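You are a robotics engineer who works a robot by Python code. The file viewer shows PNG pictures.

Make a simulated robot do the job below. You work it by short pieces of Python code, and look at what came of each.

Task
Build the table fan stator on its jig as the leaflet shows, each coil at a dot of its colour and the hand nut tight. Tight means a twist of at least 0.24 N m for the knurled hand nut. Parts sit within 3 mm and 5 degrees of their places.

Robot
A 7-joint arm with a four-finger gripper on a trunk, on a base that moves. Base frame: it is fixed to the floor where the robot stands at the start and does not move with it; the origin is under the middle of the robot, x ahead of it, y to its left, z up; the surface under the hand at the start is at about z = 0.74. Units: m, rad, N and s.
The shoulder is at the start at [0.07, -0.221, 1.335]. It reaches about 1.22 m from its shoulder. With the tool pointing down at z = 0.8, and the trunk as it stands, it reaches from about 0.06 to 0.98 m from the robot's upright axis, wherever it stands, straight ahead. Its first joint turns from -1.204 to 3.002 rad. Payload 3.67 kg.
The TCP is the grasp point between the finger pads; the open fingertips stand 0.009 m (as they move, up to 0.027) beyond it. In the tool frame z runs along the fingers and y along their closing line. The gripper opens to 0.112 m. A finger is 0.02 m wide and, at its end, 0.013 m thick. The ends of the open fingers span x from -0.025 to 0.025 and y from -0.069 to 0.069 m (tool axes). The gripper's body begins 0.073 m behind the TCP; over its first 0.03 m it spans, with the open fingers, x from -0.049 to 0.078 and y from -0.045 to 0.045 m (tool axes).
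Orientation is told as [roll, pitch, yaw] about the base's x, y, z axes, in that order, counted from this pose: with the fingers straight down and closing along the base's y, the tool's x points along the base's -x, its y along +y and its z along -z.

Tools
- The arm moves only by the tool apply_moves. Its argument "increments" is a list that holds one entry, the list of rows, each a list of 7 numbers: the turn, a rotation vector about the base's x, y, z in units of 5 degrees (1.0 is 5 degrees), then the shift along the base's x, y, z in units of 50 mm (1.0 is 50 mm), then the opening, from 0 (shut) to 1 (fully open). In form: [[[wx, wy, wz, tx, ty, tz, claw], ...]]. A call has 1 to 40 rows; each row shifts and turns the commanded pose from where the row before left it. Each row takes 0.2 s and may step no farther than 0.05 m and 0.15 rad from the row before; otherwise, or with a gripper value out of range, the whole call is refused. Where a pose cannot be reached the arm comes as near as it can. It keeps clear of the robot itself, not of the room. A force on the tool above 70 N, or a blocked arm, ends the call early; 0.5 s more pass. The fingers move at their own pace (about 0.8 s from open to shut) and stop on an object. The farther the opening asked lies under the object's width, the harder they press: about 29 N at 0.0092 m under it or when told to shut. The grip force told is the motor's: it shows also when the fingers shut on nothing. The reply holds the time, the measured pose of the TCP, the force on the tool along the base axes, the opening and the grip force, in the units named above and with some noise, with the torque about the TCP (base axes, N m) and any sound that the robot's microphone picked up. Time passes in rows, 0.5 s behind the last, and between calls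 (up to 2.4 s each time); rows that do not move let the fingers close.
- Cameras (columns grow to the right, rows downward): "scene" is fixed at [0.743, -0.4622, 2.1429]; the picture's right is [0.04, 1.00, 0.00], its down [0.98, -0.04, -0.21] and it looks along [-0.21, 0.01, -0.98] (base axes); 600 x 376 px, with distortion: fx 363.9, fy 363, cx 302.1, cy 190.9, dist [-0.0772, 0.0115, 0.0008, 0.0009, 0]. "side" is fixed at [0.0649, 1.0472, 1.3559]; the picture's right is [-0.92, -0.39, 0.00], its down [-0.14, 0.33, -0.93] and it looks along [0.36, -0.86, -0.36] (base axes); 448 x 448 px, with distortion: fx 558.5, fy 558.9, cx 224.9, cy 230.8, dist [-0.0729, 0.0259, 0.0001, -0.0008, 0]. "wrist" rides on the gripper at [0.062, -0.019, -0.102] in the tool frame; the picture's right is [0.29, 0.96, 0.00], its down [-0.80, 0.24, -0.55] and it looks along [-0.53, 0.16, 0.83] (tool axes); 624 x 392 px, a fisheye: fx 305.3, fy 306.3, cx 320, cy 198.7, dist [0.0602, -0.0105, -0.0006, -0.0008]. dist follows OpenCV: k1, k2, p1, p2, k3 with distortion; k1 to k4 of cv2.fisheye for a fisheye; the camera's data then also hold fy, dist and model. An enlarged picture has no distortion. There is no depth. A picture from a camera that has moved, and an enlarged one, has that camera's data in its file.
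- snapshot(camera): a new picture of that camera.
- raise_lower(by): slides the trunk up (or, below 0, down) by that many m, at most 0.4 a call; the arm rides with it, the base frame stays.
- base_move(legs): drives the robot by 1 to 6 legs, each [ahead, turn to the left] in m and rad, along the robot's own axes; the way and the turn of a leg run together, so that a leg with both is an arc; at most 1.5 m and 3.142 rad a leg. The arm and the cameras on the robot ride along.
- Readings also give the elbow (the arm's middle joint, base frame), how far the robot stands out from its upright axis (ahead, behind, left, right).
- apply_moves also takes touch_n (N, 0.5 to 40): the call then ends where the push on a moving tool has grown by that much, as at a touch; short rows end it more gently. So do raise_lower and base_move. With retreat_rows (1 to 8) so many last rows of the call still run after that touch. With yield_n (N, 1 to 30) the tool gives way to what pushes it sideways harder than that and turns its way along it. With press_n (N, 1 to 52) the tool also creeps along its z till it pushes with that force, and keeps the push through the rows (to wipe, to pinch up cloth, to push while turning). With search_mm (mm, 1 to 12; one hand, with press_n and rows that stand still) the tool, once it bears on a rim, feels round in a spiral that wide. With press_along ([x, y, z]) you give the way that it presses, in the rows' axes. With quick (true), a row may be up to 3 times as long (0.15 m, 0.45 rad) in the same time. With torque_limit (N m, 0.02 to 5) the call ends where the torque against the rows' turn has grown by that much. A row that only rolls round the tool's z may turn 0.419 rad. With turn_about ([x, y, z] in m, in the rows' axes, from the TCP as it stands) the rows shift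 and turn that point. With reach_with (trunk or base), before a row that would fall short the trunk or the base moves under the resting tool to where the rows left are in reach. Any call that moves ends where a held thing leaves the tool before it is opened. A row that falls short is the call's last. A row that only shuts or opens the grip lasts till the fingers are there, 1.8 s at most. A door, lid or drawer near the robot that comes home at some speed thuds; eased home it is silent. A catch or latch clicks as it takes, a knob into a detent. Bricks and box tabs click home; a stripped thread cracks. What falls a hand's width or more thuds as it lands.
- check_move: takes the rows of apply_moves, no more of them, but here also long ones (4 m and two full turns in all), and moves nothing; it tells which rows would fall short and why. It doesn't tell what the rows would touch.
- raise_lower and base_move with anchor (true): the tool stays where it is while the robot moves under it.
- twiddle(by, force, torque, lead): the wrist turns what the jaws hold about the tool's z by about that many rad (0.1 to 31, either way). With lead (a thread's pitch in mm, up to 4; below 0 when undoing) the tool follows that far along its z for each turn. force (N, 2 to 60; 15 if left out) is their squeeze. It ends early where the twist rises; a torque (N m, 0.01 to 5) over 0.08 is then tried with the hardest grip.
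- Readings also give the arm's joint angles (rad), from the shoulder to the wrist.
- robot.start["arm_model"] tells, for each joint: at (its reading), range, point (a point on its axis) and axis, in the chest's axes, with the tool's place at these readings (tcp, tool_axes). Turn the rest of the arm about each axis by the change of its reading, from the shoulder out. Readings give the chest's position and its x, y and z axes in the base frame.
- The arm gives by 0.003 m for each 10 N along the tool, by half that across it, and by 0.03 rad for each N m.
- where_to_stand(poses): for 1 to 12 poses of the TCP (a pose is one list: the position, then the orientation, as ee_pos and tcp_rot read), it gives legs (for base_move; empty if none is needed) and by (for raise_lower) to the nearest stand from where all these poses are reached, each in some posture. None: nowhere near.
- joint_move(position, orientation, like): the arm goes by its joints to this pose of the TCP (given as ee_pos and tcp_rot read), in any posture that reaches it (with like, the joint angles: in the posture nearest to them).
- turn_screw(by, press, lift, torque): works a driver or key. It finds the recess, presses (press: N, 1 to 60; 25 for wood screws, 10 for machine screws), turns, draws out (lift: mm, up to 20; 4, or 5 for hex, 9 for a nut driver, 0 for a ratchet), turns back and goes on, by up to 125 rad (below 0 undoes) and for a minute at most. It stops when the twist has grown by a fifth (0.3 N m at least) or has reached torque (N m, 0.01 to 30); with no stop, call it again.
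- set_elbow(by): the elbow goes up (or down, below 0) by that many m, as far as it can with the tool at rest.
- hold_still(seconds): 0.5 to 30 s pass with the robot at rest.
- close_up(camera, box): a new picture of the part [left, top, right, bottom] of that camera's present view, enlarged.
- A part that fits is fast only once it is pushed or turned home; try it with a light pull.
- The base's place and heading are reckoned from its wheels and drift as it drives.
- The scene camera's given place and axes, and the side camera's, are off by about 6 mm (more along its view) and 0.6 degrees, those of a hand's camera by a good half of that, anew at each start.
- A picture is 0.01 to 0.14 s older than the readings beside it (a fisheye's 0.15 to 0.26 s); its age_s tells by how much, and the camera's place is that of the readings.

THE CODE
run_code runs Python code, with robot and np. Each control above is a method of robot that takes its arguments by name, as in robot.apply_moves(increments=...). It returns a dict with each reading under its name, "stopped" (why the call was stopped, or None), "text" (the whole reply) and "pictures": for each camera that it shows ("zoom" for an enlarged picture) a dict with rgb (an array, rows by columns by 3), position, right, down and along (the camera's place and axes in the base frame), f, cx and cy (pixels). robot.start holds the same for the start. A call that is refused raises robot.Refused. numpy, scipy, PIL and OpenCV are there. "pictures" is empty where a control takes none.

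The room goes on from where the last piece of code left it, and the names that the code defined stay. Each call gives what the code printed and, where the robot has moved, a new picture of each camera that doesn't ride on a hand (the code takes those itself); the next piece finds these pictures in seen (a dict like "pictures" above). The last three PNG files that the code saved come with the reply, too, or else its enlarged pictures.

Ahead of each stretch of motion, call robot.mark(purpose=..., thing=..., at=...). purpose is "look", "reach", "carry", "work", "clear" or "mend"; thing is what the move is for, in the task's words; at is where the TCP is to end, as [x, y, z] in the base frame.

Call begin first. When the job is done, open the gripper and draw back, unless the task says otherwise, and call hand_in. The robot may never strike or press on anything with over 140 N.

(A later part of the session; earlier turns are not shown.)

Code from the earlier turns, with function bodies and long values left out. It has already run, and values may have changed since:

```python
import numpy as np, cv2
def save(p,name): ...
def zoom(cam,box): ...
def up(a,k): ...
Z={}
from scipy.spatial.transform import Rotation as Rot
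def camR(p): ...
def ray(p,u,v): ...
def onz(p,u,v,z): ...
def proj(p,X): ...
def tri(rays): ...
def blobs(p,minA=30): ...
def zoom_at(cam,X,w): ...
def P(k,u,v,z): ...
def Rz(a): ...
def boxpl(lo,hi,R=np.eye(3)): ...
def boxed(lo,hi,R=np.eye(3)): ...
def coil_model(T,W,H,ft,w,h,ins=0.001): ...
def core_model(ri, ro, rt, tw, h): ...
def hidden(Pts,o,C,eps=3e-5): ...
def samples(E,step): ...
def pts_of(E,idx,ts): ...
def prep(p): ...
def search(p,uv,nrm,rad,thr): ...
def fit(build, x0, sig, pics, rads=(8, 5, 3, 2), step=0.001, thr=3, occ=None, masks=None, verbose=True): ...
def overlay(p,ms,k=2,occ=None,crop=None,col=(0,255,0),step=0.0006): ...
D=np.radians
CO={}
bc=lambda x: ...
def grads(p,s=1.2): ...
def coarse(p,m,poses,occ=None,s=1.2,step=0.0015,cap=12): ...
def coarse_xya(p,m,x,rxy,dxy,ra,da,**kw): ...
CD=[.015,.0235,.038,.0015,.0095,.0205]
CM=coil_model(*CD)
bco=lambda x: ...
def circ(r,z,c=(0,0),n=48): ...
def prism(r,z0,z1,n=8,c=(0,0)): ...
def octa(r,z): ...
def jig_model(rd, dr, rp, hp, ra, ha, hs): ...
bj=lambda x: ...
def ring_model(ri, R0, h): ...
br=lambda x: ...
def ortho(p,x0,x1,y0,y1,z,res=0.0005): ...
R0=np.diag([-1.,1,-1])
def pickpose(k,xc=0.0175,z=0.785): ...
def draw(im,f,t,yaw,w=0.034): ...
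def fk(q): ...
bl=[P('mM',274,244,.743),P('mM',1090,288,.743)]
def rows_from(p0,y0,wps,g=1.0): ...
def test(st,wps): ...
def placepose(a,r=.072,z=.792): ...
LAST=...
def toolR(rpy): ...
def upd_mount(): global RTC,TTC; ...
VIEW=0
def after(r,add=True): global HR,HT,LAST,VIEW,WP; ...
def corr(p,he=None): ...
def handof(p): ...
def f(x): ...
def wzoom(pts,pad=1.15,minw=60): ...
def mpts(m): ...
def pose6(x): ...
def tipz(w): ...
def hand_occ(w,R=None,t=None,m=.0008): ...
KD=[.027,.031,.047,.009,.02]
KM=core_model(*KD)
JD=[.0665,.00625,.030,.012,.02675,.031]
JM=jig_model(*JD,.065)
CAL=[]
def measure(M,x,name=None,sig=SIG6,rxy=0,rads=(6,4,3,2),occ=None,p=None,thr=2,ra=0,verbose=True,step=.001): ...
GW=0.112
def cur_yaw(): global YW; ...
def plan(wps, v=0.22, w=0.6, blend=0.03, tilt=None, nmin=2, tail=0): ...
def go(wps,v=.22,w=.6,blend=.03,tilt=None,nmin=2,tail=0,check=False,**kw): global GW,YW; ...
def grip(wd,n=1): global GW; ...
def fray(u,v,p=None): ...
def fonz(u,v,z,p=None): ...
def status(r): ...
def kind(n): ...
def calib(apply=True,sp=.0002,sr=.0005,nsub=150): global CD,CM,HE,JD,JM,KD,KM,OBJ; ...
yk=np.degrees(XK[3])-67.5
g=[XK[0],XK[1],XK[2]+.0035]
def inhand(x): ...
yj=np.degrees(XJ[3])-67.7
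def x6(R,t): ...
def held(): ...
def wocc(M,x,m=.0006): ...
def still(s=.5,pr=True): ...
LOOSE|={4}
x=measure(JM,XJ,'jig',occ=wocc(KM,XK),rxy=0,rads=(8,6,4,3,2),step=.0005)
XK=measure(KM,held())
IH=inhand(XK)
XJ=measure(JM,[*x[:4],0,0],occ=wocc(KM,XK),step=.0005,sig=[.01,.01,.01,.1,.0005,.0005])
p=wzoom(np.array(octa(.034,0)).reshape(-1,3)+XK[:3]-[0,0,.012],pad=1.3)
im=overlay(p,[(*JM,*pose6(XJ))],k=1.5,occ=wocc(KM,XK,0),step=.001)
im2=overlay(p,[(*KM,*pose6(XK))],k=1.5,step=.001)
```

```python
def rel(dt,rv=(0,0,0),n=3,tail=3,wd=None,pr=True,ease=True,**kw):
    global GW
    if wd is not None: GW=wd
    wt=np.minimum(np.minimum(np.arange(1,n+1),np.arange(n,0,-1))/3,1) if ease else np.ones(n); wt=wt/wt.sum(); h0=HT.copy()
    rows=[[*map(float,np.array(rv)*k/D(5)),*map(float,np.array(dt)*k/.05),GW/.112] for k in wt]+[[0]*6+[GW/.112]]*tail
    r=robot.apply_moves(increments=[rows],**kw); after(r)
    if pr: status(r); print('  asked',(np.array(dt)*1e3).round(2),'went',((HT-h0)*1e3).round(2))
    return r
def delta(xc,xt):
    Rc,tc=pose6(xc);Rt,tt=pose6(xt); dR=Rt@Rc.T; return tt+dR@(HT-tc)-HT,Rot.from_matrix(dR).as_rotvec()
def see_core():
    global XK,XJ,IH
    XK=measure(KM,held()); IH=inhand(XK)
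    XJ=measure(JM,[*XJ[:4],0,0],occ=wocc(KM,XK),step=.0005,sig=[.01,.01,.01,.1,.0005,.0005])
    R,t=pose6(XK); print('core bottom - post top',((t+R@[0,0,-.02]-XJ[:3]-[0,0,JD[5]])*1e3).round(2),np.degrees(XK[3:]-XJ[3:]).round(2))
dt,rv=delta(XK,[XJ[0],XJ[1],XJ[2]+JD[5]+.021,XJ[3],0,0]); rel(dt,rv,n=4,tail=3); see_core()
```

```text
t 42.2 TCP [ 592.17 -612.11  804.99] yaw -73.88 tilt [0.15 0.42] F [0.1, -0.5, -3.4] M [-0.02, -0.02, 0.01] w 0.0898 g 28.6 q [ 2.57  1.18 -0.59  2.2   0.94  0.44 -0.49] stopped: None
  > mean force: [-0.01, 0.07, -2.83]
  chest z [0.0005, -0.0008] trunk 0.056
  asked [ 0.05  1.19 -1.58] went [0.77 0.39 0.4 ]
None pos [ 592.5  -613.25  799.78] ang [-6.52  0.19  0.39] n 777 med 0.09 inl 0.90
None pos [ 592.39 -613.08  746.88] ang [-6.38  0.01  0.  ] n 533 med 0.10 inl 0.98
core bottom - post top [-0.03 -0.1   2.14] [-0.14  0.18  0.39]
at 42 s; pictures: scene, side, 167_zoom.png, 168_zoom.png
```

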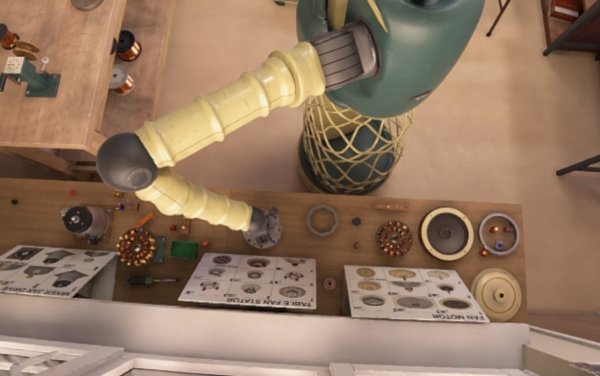

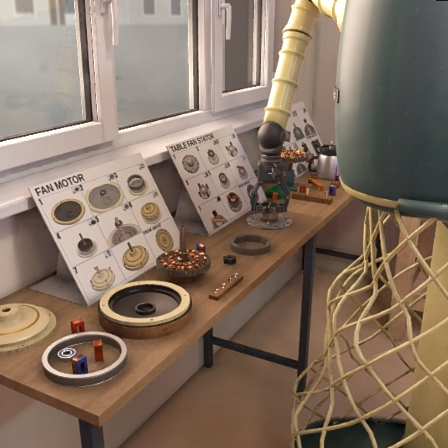

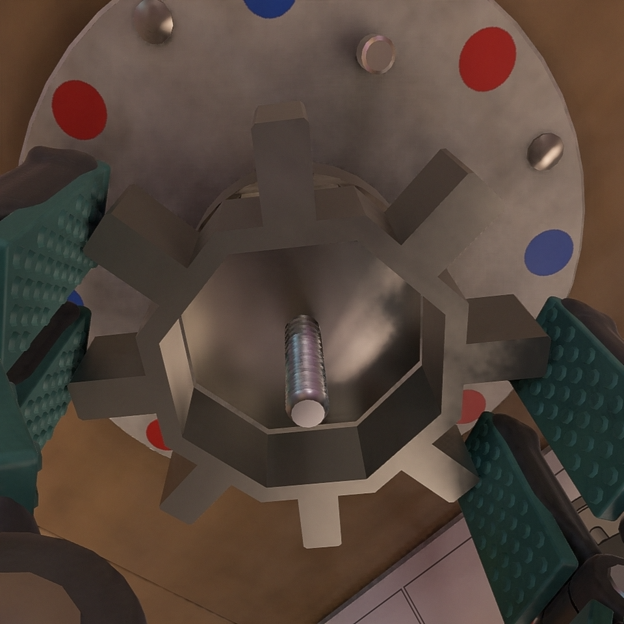

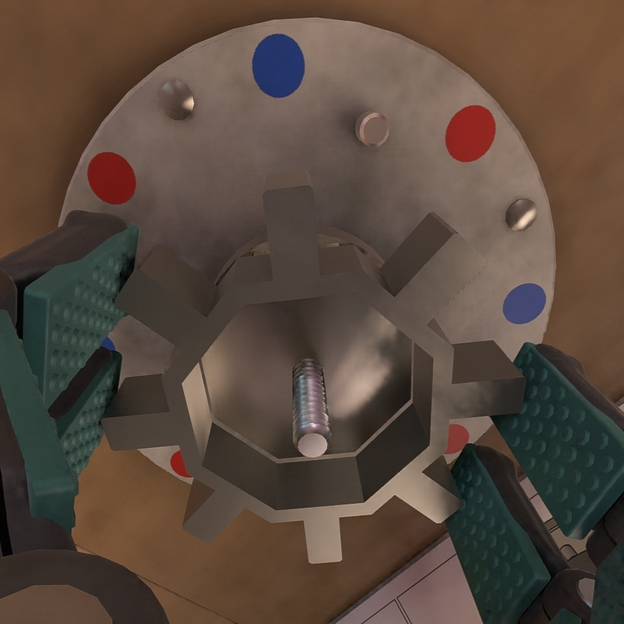

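```python
robot.mark(purpose='carry',thing='stator core',at=[HT[0],HT[1],.783])
r=rel([0,0,-.026],n=12,tail=0,touch_n=10); see_core(); save(measure.im,'w.png')
```

```text
t 44.9 TCP [ 590.7  -611.83  783.78] yaw -73.67 tilt [0.35 0.22] F [-1.3, -1.9, -0.7] M [-0.06, 0.0, 0.08] w 0.0898 g 28.9 q [ 2.53  1.24 -0.55  2.17  0.91  0.47 -0.5 ] stopped: stopped in row 11: the force on the tool changed by as much as was asked; the commanded pose now lies on the row's line, as far along as the tool got
  > stopped in row 11: the force on the tool changed by as much as was asked; the commanded pose now lies on the row's line, as far along as the tool got
  chest z [0.0003, -0.0008] trunk 0.057
  asked [  0.   0. -26.] went [ -1.47   0.28 -21.22]
None pos [ 591.03 -613.    778.65] ang [-6.33  0.14  0.1 ] n 693 med 0.11 inl 0.78
None pos [ 590.75 -613.14  746.75] ang [-6.26  0.    0.01] n 206 med 0.09 inl 1.00
core bottom - post top [  0.24   0.19 -18.86] [-0.08  0.14  0.09]
at 45 s; pictures: scene, side, w.png
```

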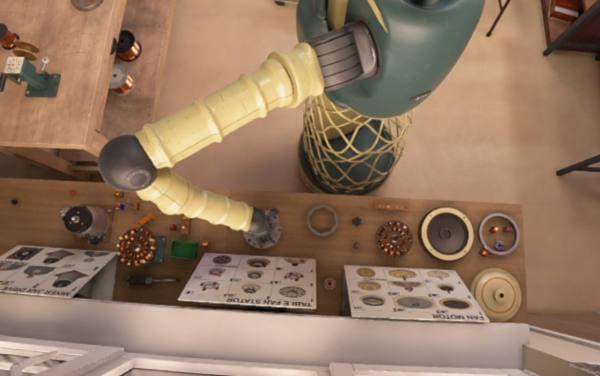

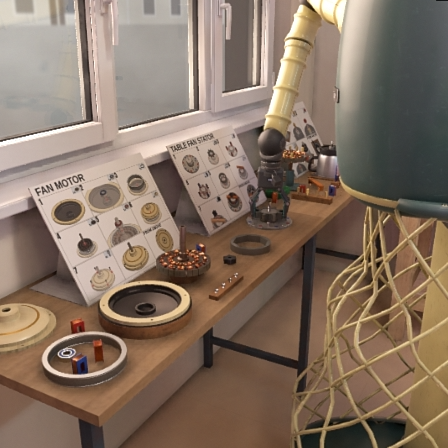

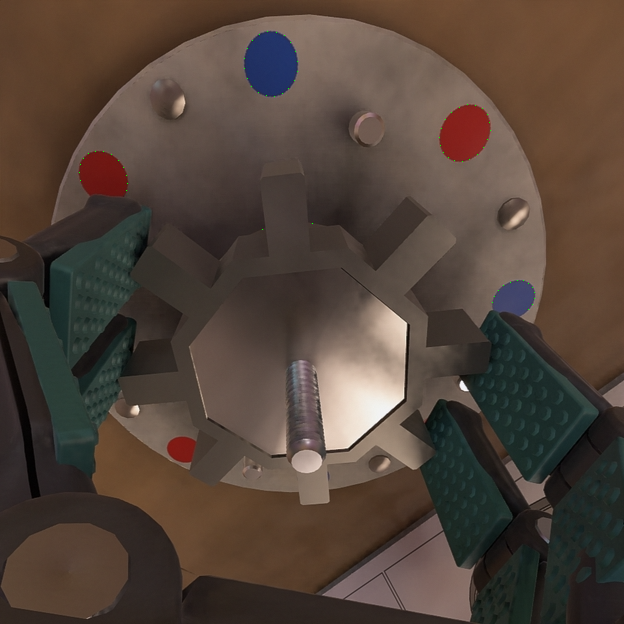

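```python
XKJ=XK.copy()
Z['sd_st']=zoom('side',[268,135,348,215]); Z['sc_st']=zoom('scene',[55,185,205,279])
save(up(Z['sd_st']['rgb'],2),'a.png'); save(up(Z['sc_st']['rgb'],2),'b.png')
import glob; print(sorted(glob.glob('*zoom*'))[:60])
```

```text
[]
at 45 s; pictures: a.png, b.png
```

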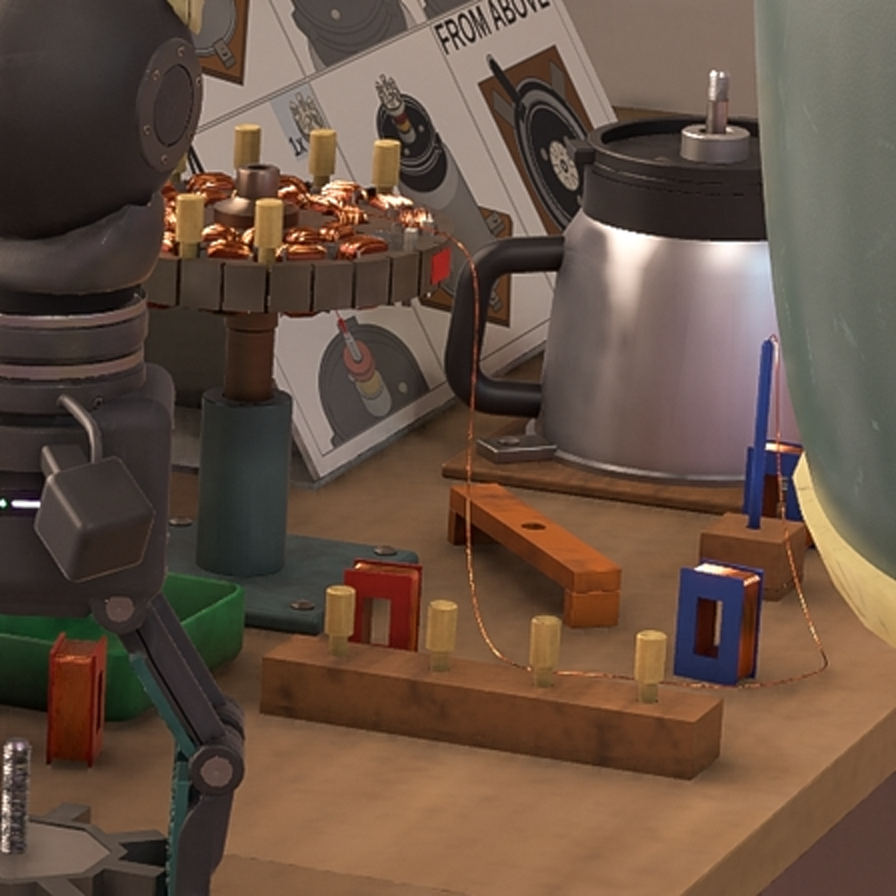

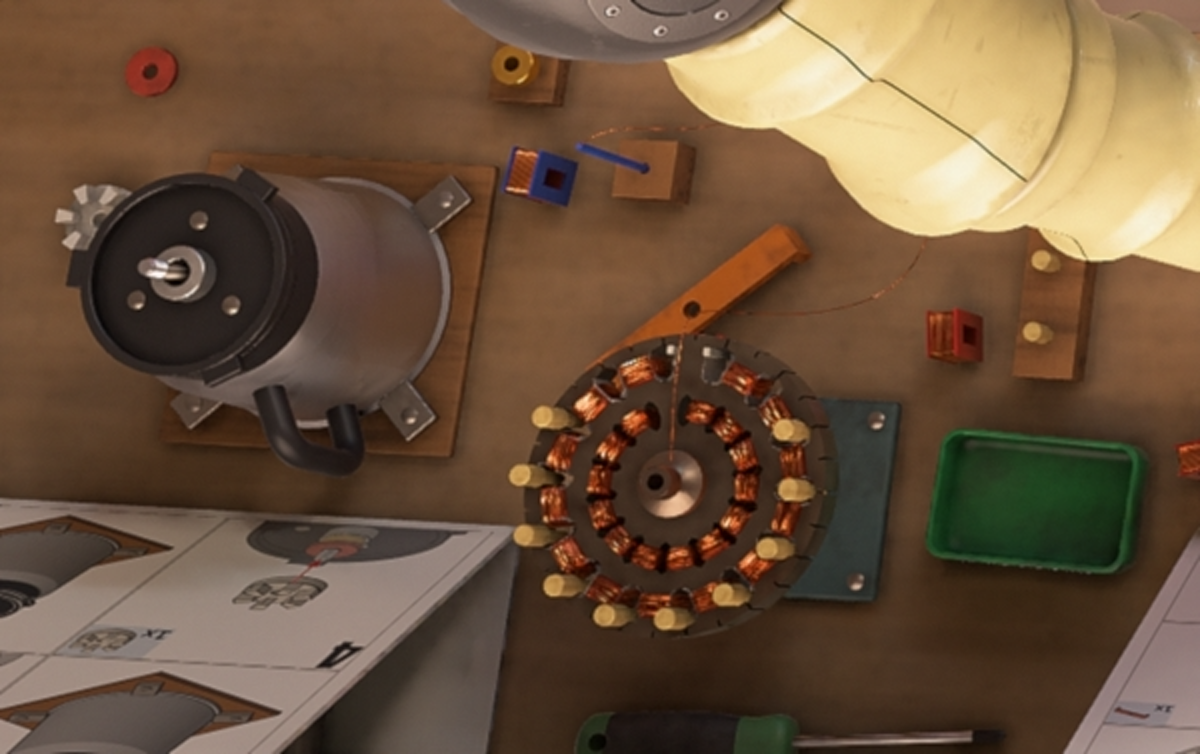

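```python
DA=D(-.85); JB=np.array([.5913,-.6128,0]); JS=np.array([.5921,-.6093,0])
def S2B(q): return (np.array(q)-JS)@Rz(DA).T+JB
ps=Z['sd_st']; pc=Z['sc_st']
ref=[([*CO['R2'][:2],.778],(384,566)),([*CO['B2'][:2],.778],(721,569)),([*CO['R1'][:2],.778],(78,643))]
off=np.mean([proj(ps,X)[0]-(np.array(uv)-.5)/2 for X,uv in ref],0); print([proj(ps,X)[0]-(np.array(uv)-.5)/2 for X,uv in ref])
def T2(sc,sd):
    X,e=tri([ray(pc,*((np.array(sc)-.5)/2)),ray(ps,*((np.array(sd)-.5)/2+off))]); return S2B(X),round(e[0]*1e3,1)
for n,a,b in [('shaft top',(655,482),(258,167)),('peg',(786,430),(269,201)),('peg far',(543,416),(387,142)),('disc edge wire',(682,336),(450,236)),('jar shaft',(146,267),(719,73)),('jar boss',(174,272),(716,130)),('needle',(580,147),(768,341)),('needle foot',(645,168),(753,526)),('rack peg',(1033,332),(340,589)),('rack peg2',(1043,260),(443,604)),('rack corner',(1074,379),(263,653)),('bar hole',(692,309),(533,526)),('bar corner',(799,252),(575,573)),('bar corner2',(779,224),(621,568)),('tray',(1140,458),(240,592))]: print(n,*T2(a,b))
PB=lambda u,v,z:S2B(onz(pc,(u-.5)/2,(v-.5)/2,z))
print('disc',PB(674,484,.895),PB(826,490,.895),PB(526,480,.895),PB(670,636,.895))
print('jar top',PB(180,273,.88),PB(278,275,.88),PB(82,273,.88),'tab',PB(275,190,.875),PB(240,168,.875),'base',PB(452,290,.75),PB(330,178,.75),PB(315,429,.75))
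# wire: match along epipolar planes
ws=np.array([(682,336),(685,320),(690,312),(720,311),(760,313),(800,313),(840,309),(870,298),(890,286),(910,266),(924,240)],float)
ws=np.array([np.interp(np.linspace(0,10,400),np.arange(11),ws[:,j]) for j in(0,1)]).T
for sd in[(474,270),(473,350),(470,450),(469,550),(474,605),(490,648),(520,668),(570,676)]:
    c=sorted([T2(w,sd) for w in ws],key=lambda a:a[1])[0]; print(sd,c)
```

```text
[array([ 15.8208, -23.6511]), array([ 16.6318, -25.2519]), array([ 17.2275, -22.9254])]
shaft top [ 0.6449 -1.0435  0.8919] 1.0
peg [ 0.6249 -0.9841  0.8936] 1.1
peg far [ 0.612  -1.0951  0.8931] 1.2
disc edge wire [ 0.5758 -1.0425  0.8731] 1.9
jar shaft [ 0.5319 -1.2842  0.8885] 1.6
jar boss [ 0.5315 -1.285   0.8667] 1.5
needle [ 0.4752 -1.1155  0.8286] 0.9
needle foot [ 0.4749 -1.1147  0.7612] 0.4
rack peg [ 0.5735 -0.908   0.7822] 0.1
rack peg2 [ 0.5374 -0.9035  0.7821] 0.3
rack corner [ 0.5955 -0.894   0.7613] 0.5
bar hole [ 0.5488 -1.0884  0.7603] 0.4
bar corner [ 0.5221 -1.0354  0.7595] 0.9
bar corner2 [ 0.5076 -1.0455  0.7603] 0.5
tray [ 0.618  -0.861   0.7859] 22.4
disc [ 0.6475 -1.033   0.895 ] [ 0.6541 -0.9642  0.895 ] [ 0.6419 -1.1     0.895 ] [ 0.715  -1.0322  0.895 ]
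jar top [ 0.5357 -1.273   0.88  ] [ 0.5393 -1.2274  0.88  ] [ 0.5332 -1.3185  0.88  ] tab [ 0.498  -1.2345  0.875 ] [ 0.4865 -1.2517  0.875 ] base [ 0.531 -1.216  0.75 ] [ 0.469  -1.2822  0.75  ] [ 0.5982 -1.2815  0.75  ]
(474, 270) (array([ 0.5651, -1.0434,  0.8622]), np.float64(0.0))
(473, 350) (array([ 0.5677, -1.0608,  0.8296]), np.float64(0.0))
(470, 450) (array([ 0.5595, -1.0289,  0.8019]), np.float64(0.0))
(469, 550) (array([ 0.5551, -1.0173,  0.7693]), np.float64(0.0))
(474, 605) (array([ 0.5522, -1.0175,  0.7496]), np.float64(0.1))
(490, 648) (array([ 0.5498, -1.036 ,  0.7291]), np.float64(0.0))
(520, 668) (array([ 0.5466, -1.0729,  0.7118]), np.float64(0.0))
(570, 676) (array([ 0.5398, -1.1186,  0.6963]), np.float64(2.0))
at 45 s; pictures: none, as the robot has not moved
```

```python
def surf(lo,hi,s=.003):
    g=np.stack(np.meshgrid(*[np.linspace(a,b,max(2,int((b-a)/s)+1)) for a,b in zip(lo,hi)],indexing='ij'),-1); m=np.ones(g.shape[:3],bool); m[1:-1,1:-1,1:-1]=False; return g[m]
def hand_cloud(w):
    tz=tipz(w); Pp=[surf([-.031,-.033,-.14],[.031,.033,-.073],.004),surf([-.049,-.021,-.127],[-.03,.021,-.083],.004),surf([.05,-.045,-.138],[.095,-.003,-.092],.004),surf([-.042,-.042,-.27],[.042,.042,-.14],.008)]
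    for sx in(-1,1):
        for sy in(-1,1):
            xs=sorted([sx*.0045,sx*.025]); ys=sorted([sy*w/2,sy*(w/2+.013)]); Pp.append(surf([xs[0],ys[0],tz-.04],[xs[1],ys[1],tz],.002))
            ys=sorted([sy*w/2,sy*(w/2+.0175)]); Pp.append(surf([xs[0],ys[0],tz-.058],[xs[1],ys[1],tz-.04]))
            a=np.array([0,sy*.022,-.078]);b=np.array([0,sy*(w/2+.008),tz-.049]);d=(b-a)/np.linalg.norm(b-a);Rl=np.array([[1,0,0],np.cross(d,[1,0,0]),d]).T;o=Rl.T@a
            Pp.append(surf([xs[0],o[1]-.008,o[2]],[xs[1],o[1]+.008,o[2]+.057])@Rl.T)
    return np.vstack(Pp)
def sd_cyl(c,r,z0,z1,ri=None):
    def f(Q):
        d=np.hypot(Q[:,0]-c[0],Q[:,1]-c[1]); a=d-r if ri is None else np.maximum(d-r,ri-d); b=np.maximum(Q[:,2]-z1,z0-Q[:,2])
        return np.hypot(np.maximum(a,0),np.maximum(b,0))+np.minimum(np.maximum(a,b),0)
    return f
def sd_box(c,h,R):
    def f(Q): q=abs((Q-c)@R)-h; return np.linalg.norm(np.maximum(q,0),axis=1)+np.minimum(q.max(1),0)
    return f
def sd_pts(Pq):
    from scipy.spatial import cKDTree
    T=cKDTree(Pq); return lambda Q:T.query(Q)[0]
XC={k:np.r_[S2B([*CO[k][:2],.758]),CO[k][2]+DA,0,0] for k in CO}
def leaf(a,b):
    a=S2B(a);b=S2B(b);e=(b-a)/np.linalg.norm(b-a);f=np.cross(e,[0,0,1]);u=f*np.cos(D(59))+[0,0,np.sin(D(59))]
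    return sd_box((a+b)/2+.15*u,np.array([np.linalg.norm(b-a)/2,.15,.001]),np.array([e,u,np.cross(e,u)]).T)
rc=S2B((P('s6',461,1880,.762)+P('s6',943,1935,.762))/2); print('rotor',rc,np.linalg.norm(P('s6',461,1880,.762)-P('s6',943,1935,.762))/2,S2B((P('s6',678,1668,.762)+P('s6',725,2151,.762))/2))
wire=np.array([[.576,-1.0425,.873],[.565,-1.043,.862],[.5595,-1.029,.802],[.555,-1.017,.769],[.551,-1.0,.745],[.54,-.98,.741]]); wire=np.array([np.interp(np.linspace(0,5,200),np.arange(6),wire[:,j]) for j in range(3)]).T
tc=[PB(938,430,.762),PB(1146,447,.762),PB(1133,575,.762),PB(924,557,.762)];print(np.array(tc))
OB=dict(disc=sd_cyl([.645,-1.043],.072,.853,.881),pegs=sd_cyl([.625,-.984],.006,.87,.894),pegs2=sd_cyl([.612,-1.095],.006,.87,.894),jar=sd_cyl([.531,-1.284],.054,.74,.86),jarb=sd_cyl([.531,-1.284],.066,.74,.79),jars=sd_cyl([.531,-1.284],.014,.74,.89),
 jarplate=sd_box(np.array([.531,-1.284,.746]),np.array([.075,.088,.008]),Rz(D(-6.3))),needle=sd_cyl([.475,-1.115],.003,.74,.829),block=sd_box(np.array([.475,-1.115,.75]),np.array([.016,.016,.011]),Rz(D(-6.3))),bush=sd_cyl(PB(513,65,.765),.02,.74,.767),
 rack=sd_box(np.array([.519,-.901,.75]),np.array([.076,.016,.011]),Rz(D(-6.3))),rpeg=sd_cyl([.5735,-.908],.0055,.74,.783),rpeg2=sd_cyl([.5374,-.9035],.0055,.74,.783),wire=sd_pts(wire),
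 tray=sd_box(np.r_[np.mean(tc,0)[:2],.751],np.array([.031,.051,.012]),Rz(D(-7.5))),bar=sd_box(np.array([.5488,-1.0884,.75]),np.array([.059,.009,.01]),Rz(D(-54.7))),
 leaf=leaf(*bl),rotor=sd_cyl(rc,.0785,.74,.762,.067),bowl=sd_cyl(S2B(P('s5',903,1275,.78)),.103,.74,.782),cover=sd_cyl(S2B([.885,.30,0]),.103,.74,.775))
for k in XC: OB[k]=sd_box(XC[k][:3],np.array([.0075,.01175,.019]),Rz(XC[k][3]))
def Rtool(yaw,lean): return Rz(D(yaw))@Rot.from_rotvec([0,-D(lean),0]).as_matrix()@R0
def near_yaw(a,ref): a=np.degrees(a); return ref+((a-ref+90)%180-90)
def grasp_tcp(c,yaw,lean,u,d):
    ex=-Rz(D(yaw))[:,0]; return np.array(c[:3])+ex*u+[0,0,.019-d]-Rtool(yaw,lean)@[.025,0,tipz(.0235)]
def clear(t,R,w,skip=(),n=4):
    Q=hand_cloud(w)@R.T+t; return sorted([(round(float(f(Q).min())*1e3,1),k) for k,f in OB.items() if k not in skip])[:n]
print(tipz(.0235),tipz(.034),tipz(0),Rtool(0,20))
for k,y,l,u,d in [('R2',-89,20,.0025,.02),('R2',-89,15,.0035,.02),('R1',9,20,.0025,.018),('R1',-171,8,.005,.02),('R3',-140,20,.0025,.018),('R3',-140,20,.0035,.015),('R4',-31,15,.0035,.018),('B4',-13,0,.002,.018),('B4',-13,10,.002,.015),('B2',-106,0,.002,.02),('B1',-102,0,.002,.018),('B1',-102,10,.002,.018),('B1',-102,15,.002,.018)]:
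    y=near_yaw(XC[k][3],y); t=grasp_tcp(XC[k],y,l,u,d); print(k,round(y,1),l,t,clear(t,Rtool(y,l),.033,[k]))
```

```text
rotor [0.6673 0.3007 0.762 ] 0.0806621818388479 [0.667  0.3006 0.762 ]
[[ 0.6178 -0.9617  0.762 ]
 [ 0.6322 -0.8572  0.762 ]
 [ 0.6951 -0.8635  0.762 ]
 [ 0.6804 -0.9675  0.762 ]]
0.026966457967672018 0.026977983381663663 0.02515769261099416 [[-0.9397  0.      0.342 ]
 [ 0.      1.      0.    ]
 [-0.342   0.     -0.9397]]
R2 -89.1 20 [ 0.5708 -0.9667  0.7909] [(8.6, 'disc'), (17.1, 'wire'), (18.8, 'tray'), (19.2, 'pegs')]
R2 -89.1 15 [ 0.5708 -0.9686  0.7895] [(1.4, 'disc'), (14.4, 'wire'), (15.7, 'pegs'), (18.8, 'tray')]
R1 9.1 20 [ 0.6507 -0.8243  0.7929] [(2.9, 'tray'), (3.1, 'leaf'), (55.5, 'rack'), (64.7, 'rpeg2')]
R1 -170.9 8 [ 0.6233 -0.8287  0.7872] [(0.8, 'tray'), (15.5, 'leaf'), (31.4, 'rack'), (47.2, 'rpeg')]
R3 -140.6 20 [0.6409 0.2732 0.7929] [(8.6, 'rotor'), (18.2, 'B4'), (47.3, 'bowl'), (60.8, 'R4')]
R3 -140.6 20 [0.6417 0.2738 0.7959] [(11.7, 'rotor'), (18.3, 'B4'), (47.9, 'bowl'), (61.5, 'R4')]
R4 -30.8 15 [0.7491 0.22   0.7915] [(14.6, 'rotor'), (20.7, 'cover'), (35.5, 'bowl'), (78.8, 'R3')]
B4 -12.8 0 [0.6755 0.3322 0.786 ] [(-0.3, 'rotor'), (13.3, 'R3'), (71.7, 'R4'), (97.6, 'cover')]
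B4 -12.8 10 [0.6706 0.3333 0.7929] [(0.5, 'rotor'), (13.3, 'R3'), (72.3, 'R4'), (98.3, 'cover')]
B2 -106.4 0 [ 0.4571 -1.0205  0.784 ] [(25.8, 'bar'), (46.2, 'block'), (55.3, 'needle'), (55.9, 'wire')]
B1 -102.0 0 [ 0.4715 -1.1915  0.786 ] [(4.7, 'bush'), (5.0, 'jarplate'), (5.6, 'jarb'), (10.8, 'jar')]
B1 -102.0 10 [ 0.4726 -1.1865  0.7899] [(4.6, 'bush'), (6.1, 'jarb'), (8.3, 'jarplate'), (18.1, 'jar')]
B1 -102.0 15 [ 0.4732 -1.1838  0.7915] [(4.6, 'bush'), (6.8, 'jarb'), (9.9, 'jarplate'), (18.8, 'jar')]
at 45 s; pictures: none, as the robot has not moved
```

```python
def path_clear(rows,skip=()):
    R=HR.copy();t=HT.copy();best=(1e9,)
    for i,r in enumerate(rows):
        for _ in range(2):
            R=Rot.from_rotvec(np.array(r[:3])*D(5)/2).as_matrix()@R; t=t+np.array(r[3:6])*.025; c=clear(t,R,r[6]*.112,skip,1)[0]
            if c[0]<best[0]: best=(*c,i)
    return best
def TL(l): return [0,-D(l),0]
robot.mark(purpose='clear',thing='stator core',at=[HT[0],HT[1],.85])
grip(.102)
k='R2'; LEAN=22; y=near_yaw(XC[k][3],-89); g=grasp_tcp(XC[k],y,LEAN,.002,.02); hv=g-Rtool(y,LEAN)[:,2]*.032
wps=[([HT[0],HT[1],.862],cur_yaw(),.102),(g-Rtool(y,LEAN)[:,2]*.07,y,.034),(hv,y,.034)]
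pcx=path_clear(plan(wps,tilt=TL(LEAN))); print(pcx); assert pcx[0]>5
robot.mark(purpose='reach',thing='red coil',at=list(g))
go(wps,v=.18,tilt=TL(LEAN),tail=5,check=True)
x=measure(CM,XC[k],'R2',rxy=.005,ra=4); save(np.hstack([measure.im,cv2.resize(WP['rgb'],(993,624))]),'w.png'); print(XC[k])
```

```text
t 45.6 TCP [ 590.69 -611.63  783.62] yaw -73.66 tilt [0.35 0.27] F [-0.1, -0.2, 0.2] M [0.0, -0.02, 0.01] w 0.1025 g 0.0 q [ 2.53  1.24 -0.55  2.17  0.91  0.47 -0.5 ] stopped: None
  > mean force: [-0.03, -0.46, -0.49]
  chest z [0.0004, -0.0007] trunk 0.057
(12.4, 'disc', 12)
t 50.7 TCP [ 571.67 -955.65  821.7 ] yaw -89.31 tilt [  0.21 -22.11] F [0.7, -0.6, 0.8] M [0.02, 0.02, -0.04] w 0.0341 g 0.0 q [ 2.71  1.1  -1.05  1.89  0.76  0.34 -0.23] stopped: None
  > mean force: [0.17, 0.11, 0.09]
  chest z [0.007, -0.0201] trunk 0.057
  err [ 1.11 -1.61  0.66]
R2 pos [ 569.72 -955.23  757.14] ang [91.4  -0.02 -0.1 ] n 365 med 0.29 inl 0.89
[ 0.5706 -0.9549  0.758   1.5873  0.      0.    ]
at 51 s; pictures: scene, side, w.png
```

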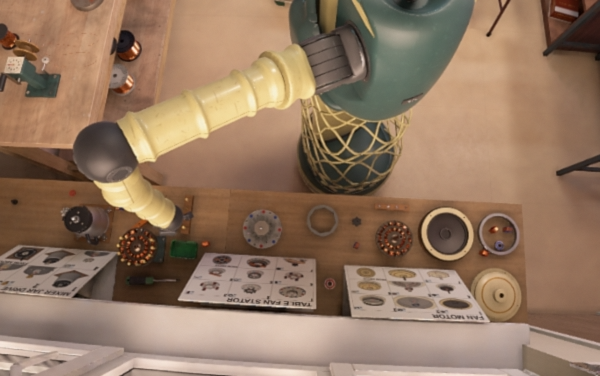

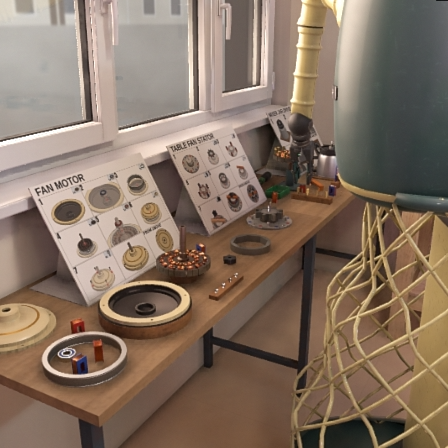

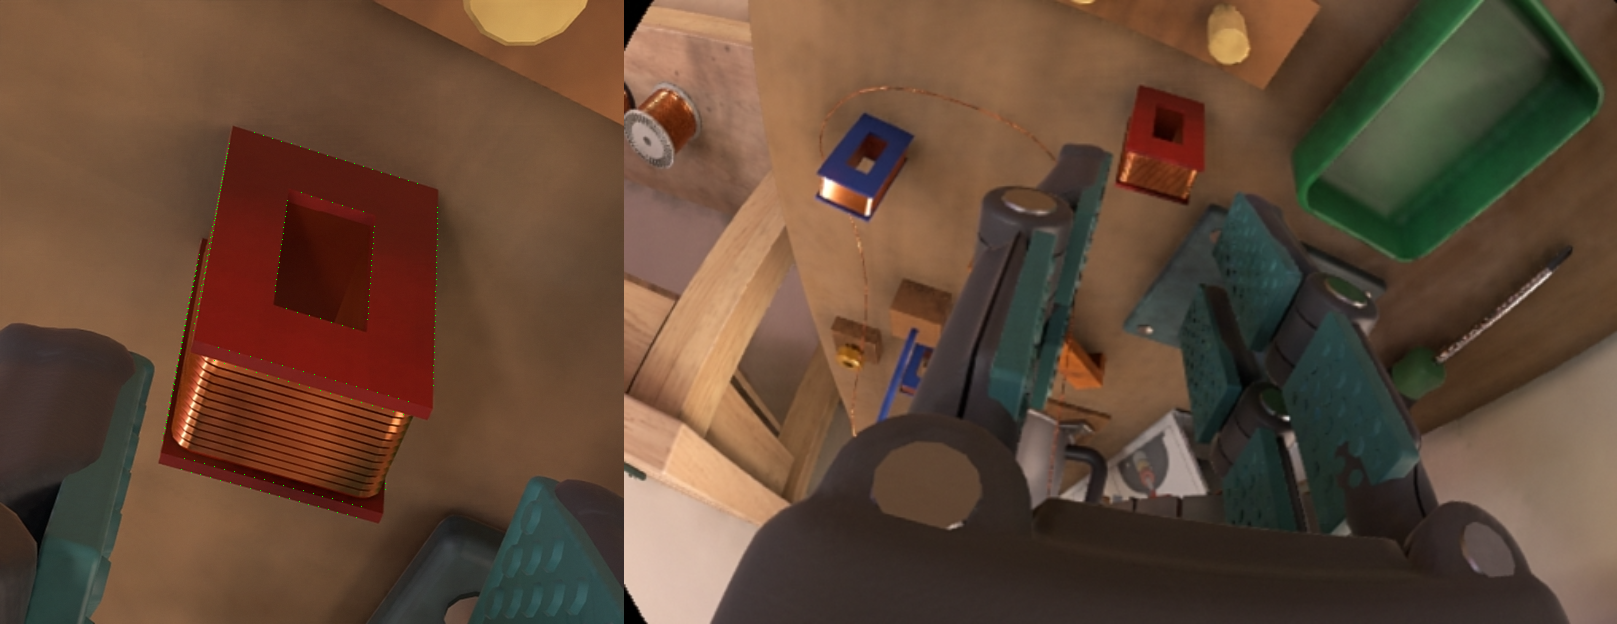

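```python
LOOSE.add(VIEW)
for i in range(2):
    still(.5); print(LAST['chest position'],LAST['elbow'],LAST['robot x, y, heading']); x=measure(CM,x,rxy=.002)
b=lambda z:(*coil_model(*z[6:]),*pose6(z))
z=fit(b,[*x,*CD],[.01,.01,.01,.1,.005,.005,5e-4,5e-4,1e-5,3e-4,5e-4,5e-4],[measure.p],rads=(4,3,2),occ=[hand_occ(LAST['grip_width'])],step=.0005); print(z*1e3)
save(measure.im[::3,::3],'w.png')
```

```text
t 51.2 [ 571.48 -955.62  821.24] yaw -89.32 [  0.41 -21.54] [0.0065, -0.0185] [0.23, -0.29, -0.38] [0.9, 0.6, 0.0]
[0.1176, -0.2074, 1.3377] [0.5049, -0.7894, 1.5111] [0.1072, -0.1798, 0.341]
None pos [ 570.65 -955.09  759.09] ang [91.39 -0.05 -0.07] n 365 med 0.24 inl 0.95
t 51.7 [ 571.25 -955.45  819.41] yaw -89.31 [  0.32 -21.48] [0.0063, -0.0178] [0.25, 0.01, -0.07] [0.0, -0.3, 0.0]
[0.1184, -0.206, 1.3365] [0.502, -0.7882, 1.5099] [0.1072, -0.1798, 0.341]
None pos [ 570.67 -954.92  758.97] ang [91.48  0.2  -0.02] n 310 med 0.24 inl 0.76
n [(626, 739)] med|r| 0.17 inl 0.80
[ 570.8075 -955.485   758.3109 1596.1306    1.2923   -0.5597   15.0594   23.6724   38.        1.5246    9.5897   20.3924]
at 52 s; pictures: scene, side, w.png
```

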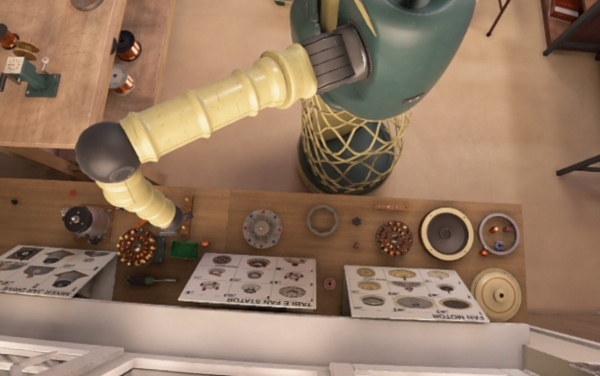

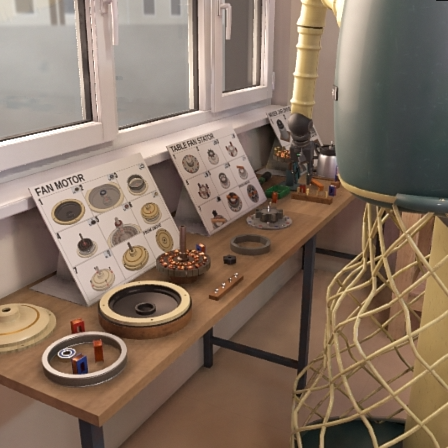

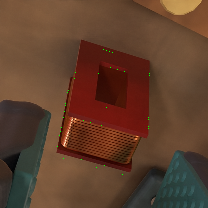

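```python
CD=[.015,.0236,.038,.0015,.0096,.0205]; CM=coil_model(*CD)
x=z[:6]; y=near_yaw(x[3],-89); g=grasp_tcp(x,y,LEAN,.002,.02)
go([(g,y,.031)],v=.05,tilt=TL(LEAN),tail=1)
def coil_in_hand(x):
    tip=HT+HR@[.025,0,tipz(.0235)]; R=Rz(D(near_yaw(x[3],cur_yaw()))); q=R.T@(tip-x[:3]); print('  tip u %.2f side %.2f depth %.2f'%(-q[0]*1e3,q[1]*1e3,19-q[2]*1e3)); return np.array([-q[0],q[1],.019-q[2]])
x=measure(CM,x,rxy=.003); q=coil_in_hand(x)
if abs(q[0]-.002)<.0017 and abs(q[1])<.002:
    grip(.012); x=measure(CM,x,rxy=.003,sig=[.01,.01,.01,.1,.05,.05]); coil_in_hand(x); IH=inhand(x); print(IH)
save(np.hstack([measure.im,cv2.resize(WP['rgb'],(993,624))]),'w.png')
```

```text
t 53.2 TCP [ 571.46 -966.36  791.55] yaw -88.87 tilt [  0.13 -21.92] F [0.3, 0.5, 0.5] M [-0.01, 0.02, 0.03] w 0.0312 g 0.1 q [ 2.67  1.16 -1.02  1.83  0.74  0.34 -0.24] stopped: None
  chest z [0.0071, -0.0199] trunk 0.057
  err [ 0.38  0.2  -0.13]
None pos [ 572.03 -954.56  757.51] ang [91.27  0.49  0.08] n 352 med 0.28 inl 0.77
  tip u 1.35 side -0.72 depth 19.31
t 53.8 TCP [ 572.01 -965.87  792.05] yaw -88.14 tilt [ -0.24 -21.87] F [1.3, 1.0, 0.7] M [0.01, -0.04, 0.02] w 0.0235 g 28.9 q [ 2.67  1.16 -1.02  1.83  0.74  0.34 -0.25] stopped: None
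  > mean force: [0.02, -0.14, 0.1]
  chest z [0.0076, -0.0218] trunk 0.057
None pos [ 571.44 -954.36  758.4 ] ang [91.21  0.01 -0.15] n 262 med 0.28 inl 0.91
  tip u 1.63 side 0.05 depth 19.68
(array([[ 0.9279,  0.0123, -0.3725],
       [ 0.0106, -0.9999, -0.0067],
       [-0.3726,  0.0023, -0.928 ]]), array([ 0.0232, -0.0001,  0.0269]))
at 54 s; pictures: scene, side, w.png
```

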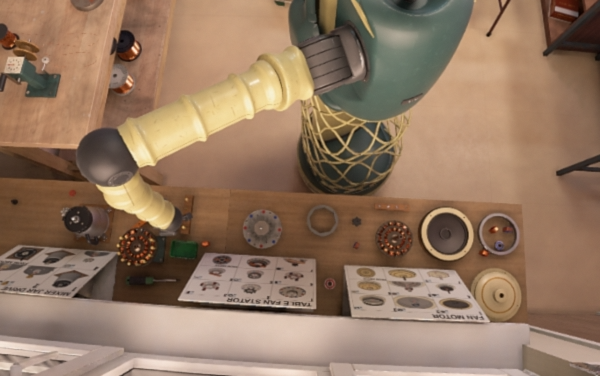

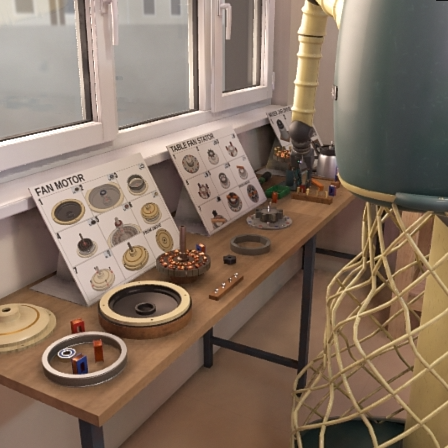

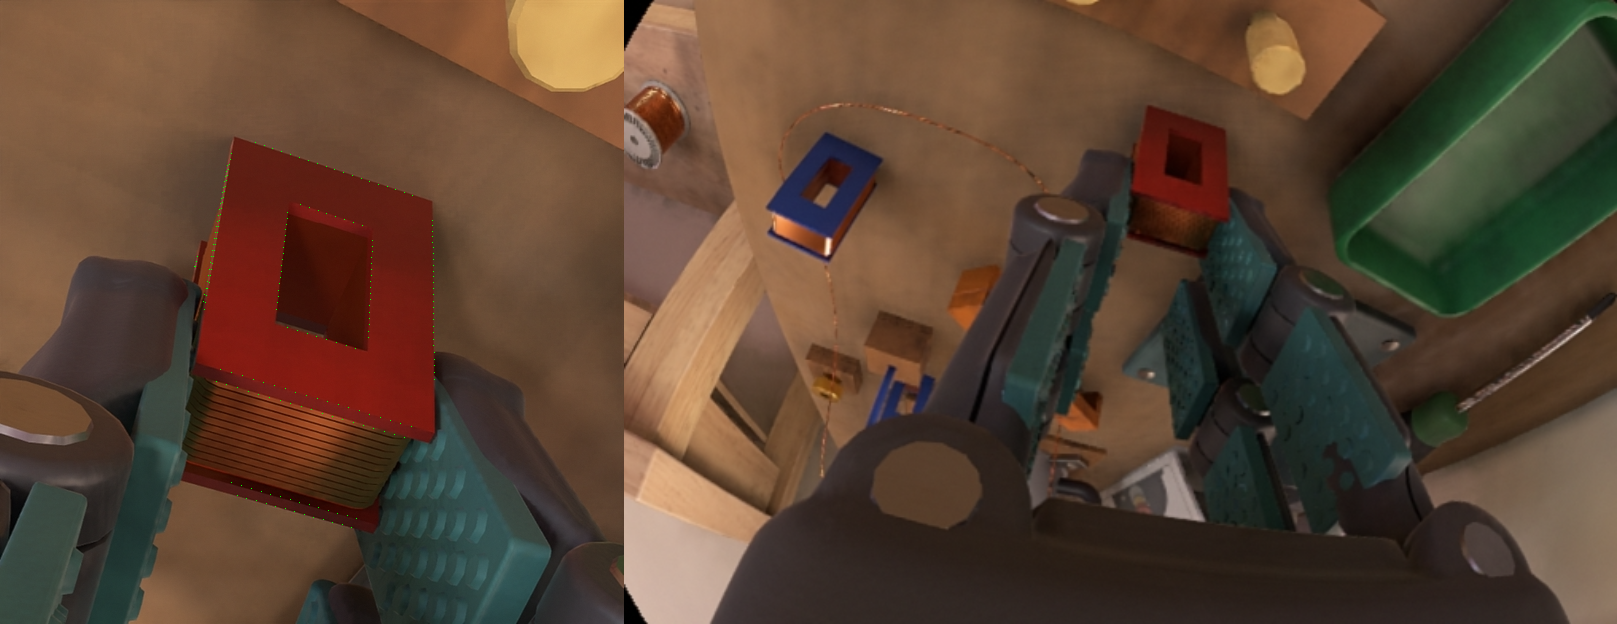

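```python
OB.pop('R2'); XKJ=np.array([.5913,-.6128,.7783,D(-6.3),0,0])
OB['jig']=sd_cyl(XKJ,.047,.74,.779); OB['stud']=sd_cyl(XKJ,.005,.74,.812)
def tooth_ang(a): return XKJ[3]+np.round((D(a)-XKJ[3])/(np.pi/4))*np.pi/4
def coil_target(a,gap,dz=0,ds=0):
    A=tooth_ang(a); c=XKJ[:3]+Rz(A)@[KD[2]+gap+.0075,ds,-.01+dz]; R=HR@IH[0]
    flip=np.pi if IH[0][0,0]>0 else 0
    return np.r_[c,A+flip,0,0]
def tcp_for(x,ref):
    R,t=pose6(x); Rh=R@IH[0].T; M=Rh@R0.T; y=np.degrees(np.arctan2(M[1,0]-M[0,1],M[0,0]+M[1,1])); y=ref+((y-ref+180)%360-180)
    return t-Rh@IH[1],y,Rot.from_matrix(Rz(-D(y))@M).as_rotvec()
PLACED={}
def jig_occ():
    R,t=pose6(XKJ); C=[prism(.0262,-.02,-.0004),prism(.0052,-.002,.035,12)]; o=[(n@R.T,d+(n@R.T)@t) for n,d in C]
    for x in PLACED.values(): o+=wocc((None,[boxpl([-.0075,-.0118,-.019],[.0075,.0118,.019])]),x,.001)
    return o
def see_coil(a,rxy=0,name=None):
    global XKJ,IH,XH
    XH=measure(CM,held(),sig=[.003,.003,.003,.05,.05,.05],occ=wocc(KM,XKJ,.0012)+jig_occ(),step=.0005,rads=(8,5,3,2)); IH=inhand(XH); im=measure.im
    XKJ=measure(KM,[*XKJ[:4],0,0],name,occ=wocc(CM,XH,.001)+jig_occ(),rxy=rxy,sig=[.01,.01,.01,.1,.002,.002],step=.0005,rads=(8,5,3,2))
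    A=tooth_ang(a); Rk,tk=pose6(XKJ); Rt=Rk@Rz(A-XKJ[3]); R,t=pose6(XH); s=1 if IH[0][0,0]>0 else -1
    q=Rt.T@(t+R@[s*.0075,0,0]-tk)-[KD[2],0,-.01]; e=Rot.from_matrix(Rt.T@R@Rz(np.pi*(s>0))).as_rotvec()
    print('  window: gap %.2f side %.2f up %.2f'%tuple(q*1e3),'ang',np.degrees(e).round(2),'in hand',(IH[1]*1e3).round(2)); save(np.hstack([im,measure.im]),'w.png'); return q,e
AL=-96.3; t,y,tl=tcp_for(coil_target(AL,.007,.005),AL)
wps=[(HT-HR[:,2]*.072,cur_yaw(),GW),(t+[0,-.03,.045],y,GW),(t,y,GW)]
print(t,y,np.degrees(tl),path_clear(plan(wps,tilt=tl)))
robot.mark(purpose='carry',thing='red coil',at=list(tcp_for(coil_target(AL,-.016),AL)[0]))
go(wps,v=.14,tilt=tl,blend=.025,tail=6,check=True); see_coil(AL,.004,'coreJ')
```

```text
[ 0.5837 -0.6855  0.807 ] -95.61985221034932 [ -0.3921 -21.871    0.    ] (9.9, 'jig', 9)
t 58.8 TCP [ 582.82 -684.26  808.77] yaw -95.72 tilt [ -0.2  -21.87] F [-0.3, -0.1, -0.1] M [0.0, 0.02, 0.01] w 0.0235 g 28.9 q [ 2.5   1.21 -0.51  2.19  0.87  0.85 -0.04] stopped: None
  > mean force: [0.22, 0.05, -0.32]
  chest z [0.0005, -0.0006] trunk 0.057
  err [-0.88  1.25  1.81]
None pos [ 583.84 -672.73  775.26] ang [83.51 -0.14 -0.2 ] n 459 med 0.23 inl 0.85
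coreJ pos [ 591.84 -613.68  780.83] ang [-6.37  0.01  0.02] n 806 med 0.11 inl 0.90
  window: gap 4.99 side -1.38 up 4.42 ang [ 0.24 -0.12 -0.12] in hand [23.23 -0.03 26.79]
at 59 s; pictures: scene, side, w.png
```

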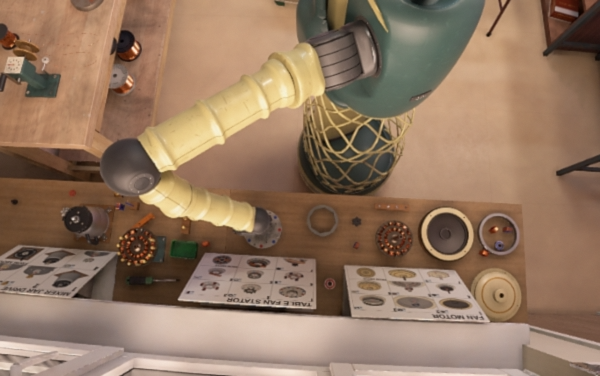

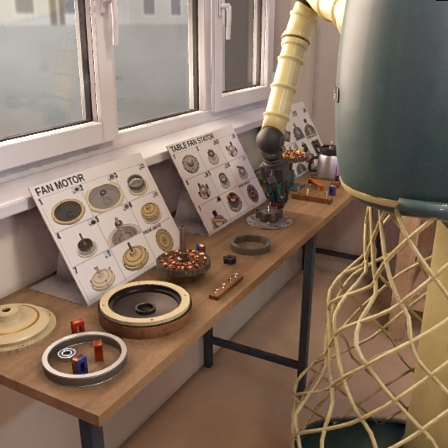

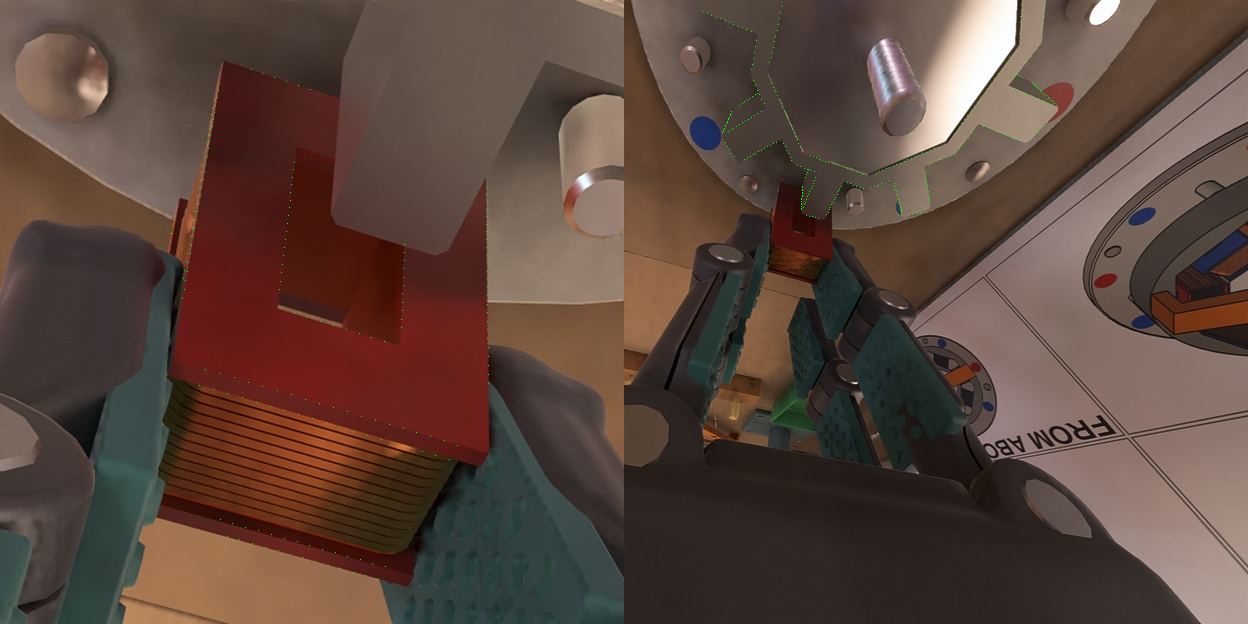

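```python
CAL.pop()
still(.5); q,e=see_coil(AL,name='coreJ')
def approach(a,gap,n=4,tail=3,dz=0,rot=True):
    dt,rv=delta(XH,coil_target(a,gap,dz))
    if np.linalg.norm(rv)<D(.45) or not rot:
        R,t=pose6(XH);Rt,tt=pose6(coil_target(a,gap,dz)); f=np.array([.0075*np.sign(IH[0][0,0]),0,0]); dt=tt+Rt@f-t-R@f; rv=np.zeros(3)
    rel(dt,rv,n=n,tail=tail); return see_coil(a)
q,e=approach(AL,.0015)
```

```text
t 59.3 [ 582.71 -684.27  808.79] yaw -95.72 [ -2.32 -21.23] [0.0004, -0.0007] [0.1, -0.06, -0.25] [0.0, 0.8, -0.4]
None pos [ 583.73 -672.74  775.29] ang [83.51 -0.15 -0.21] n 437 med 0.25 inl 0.85
coreJ pos [ 591.06 -613.33  779.72] ang [-6.38 -0.    0.04] n 663 med 0.14 inl 0.88
  window: gap 5.27 side -0.66 up 5.55 ang [ 0.27 -0.12 -0.11] in hand [23.23 -0.03 26.77]
t 60.8 TCP [ 582.53 -679.86  802.36] yaw -95.77 tilt [ -0.2  -21.87] F [0.1, 0.6, -0.6] M [-0.02, -0.02, -0.01] w 0.0235 g 28.6 q [ 2.48  1.23 -0.49  2.18  0.87  0.87 -0.05] stopped: None
  > mean force: [0.15, 0.36, -0.73]
  chest z [0.0004, -0.0007] trunk 0.057
  asked [ 1.08  3.68 -5.56] went [-0.18  4.41 -6.43]
None pos [ 583.62 -668.58  768.72] ang [83.82 -0.52 -0.16] n 357 med 0.20 inl 0.93
None pos [ 589.26 -612.76  778.83] ang [-6.39 -0.   -0.02] n 693 med 0.13 inl 0.86
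  window: gap 1.51 side 0.57 up -0.18 ang [ 0.2  -0.5   0.22] in hand [23.05  0.05 27.  ]
at 61 s; pictures: scene, side, w.png
```

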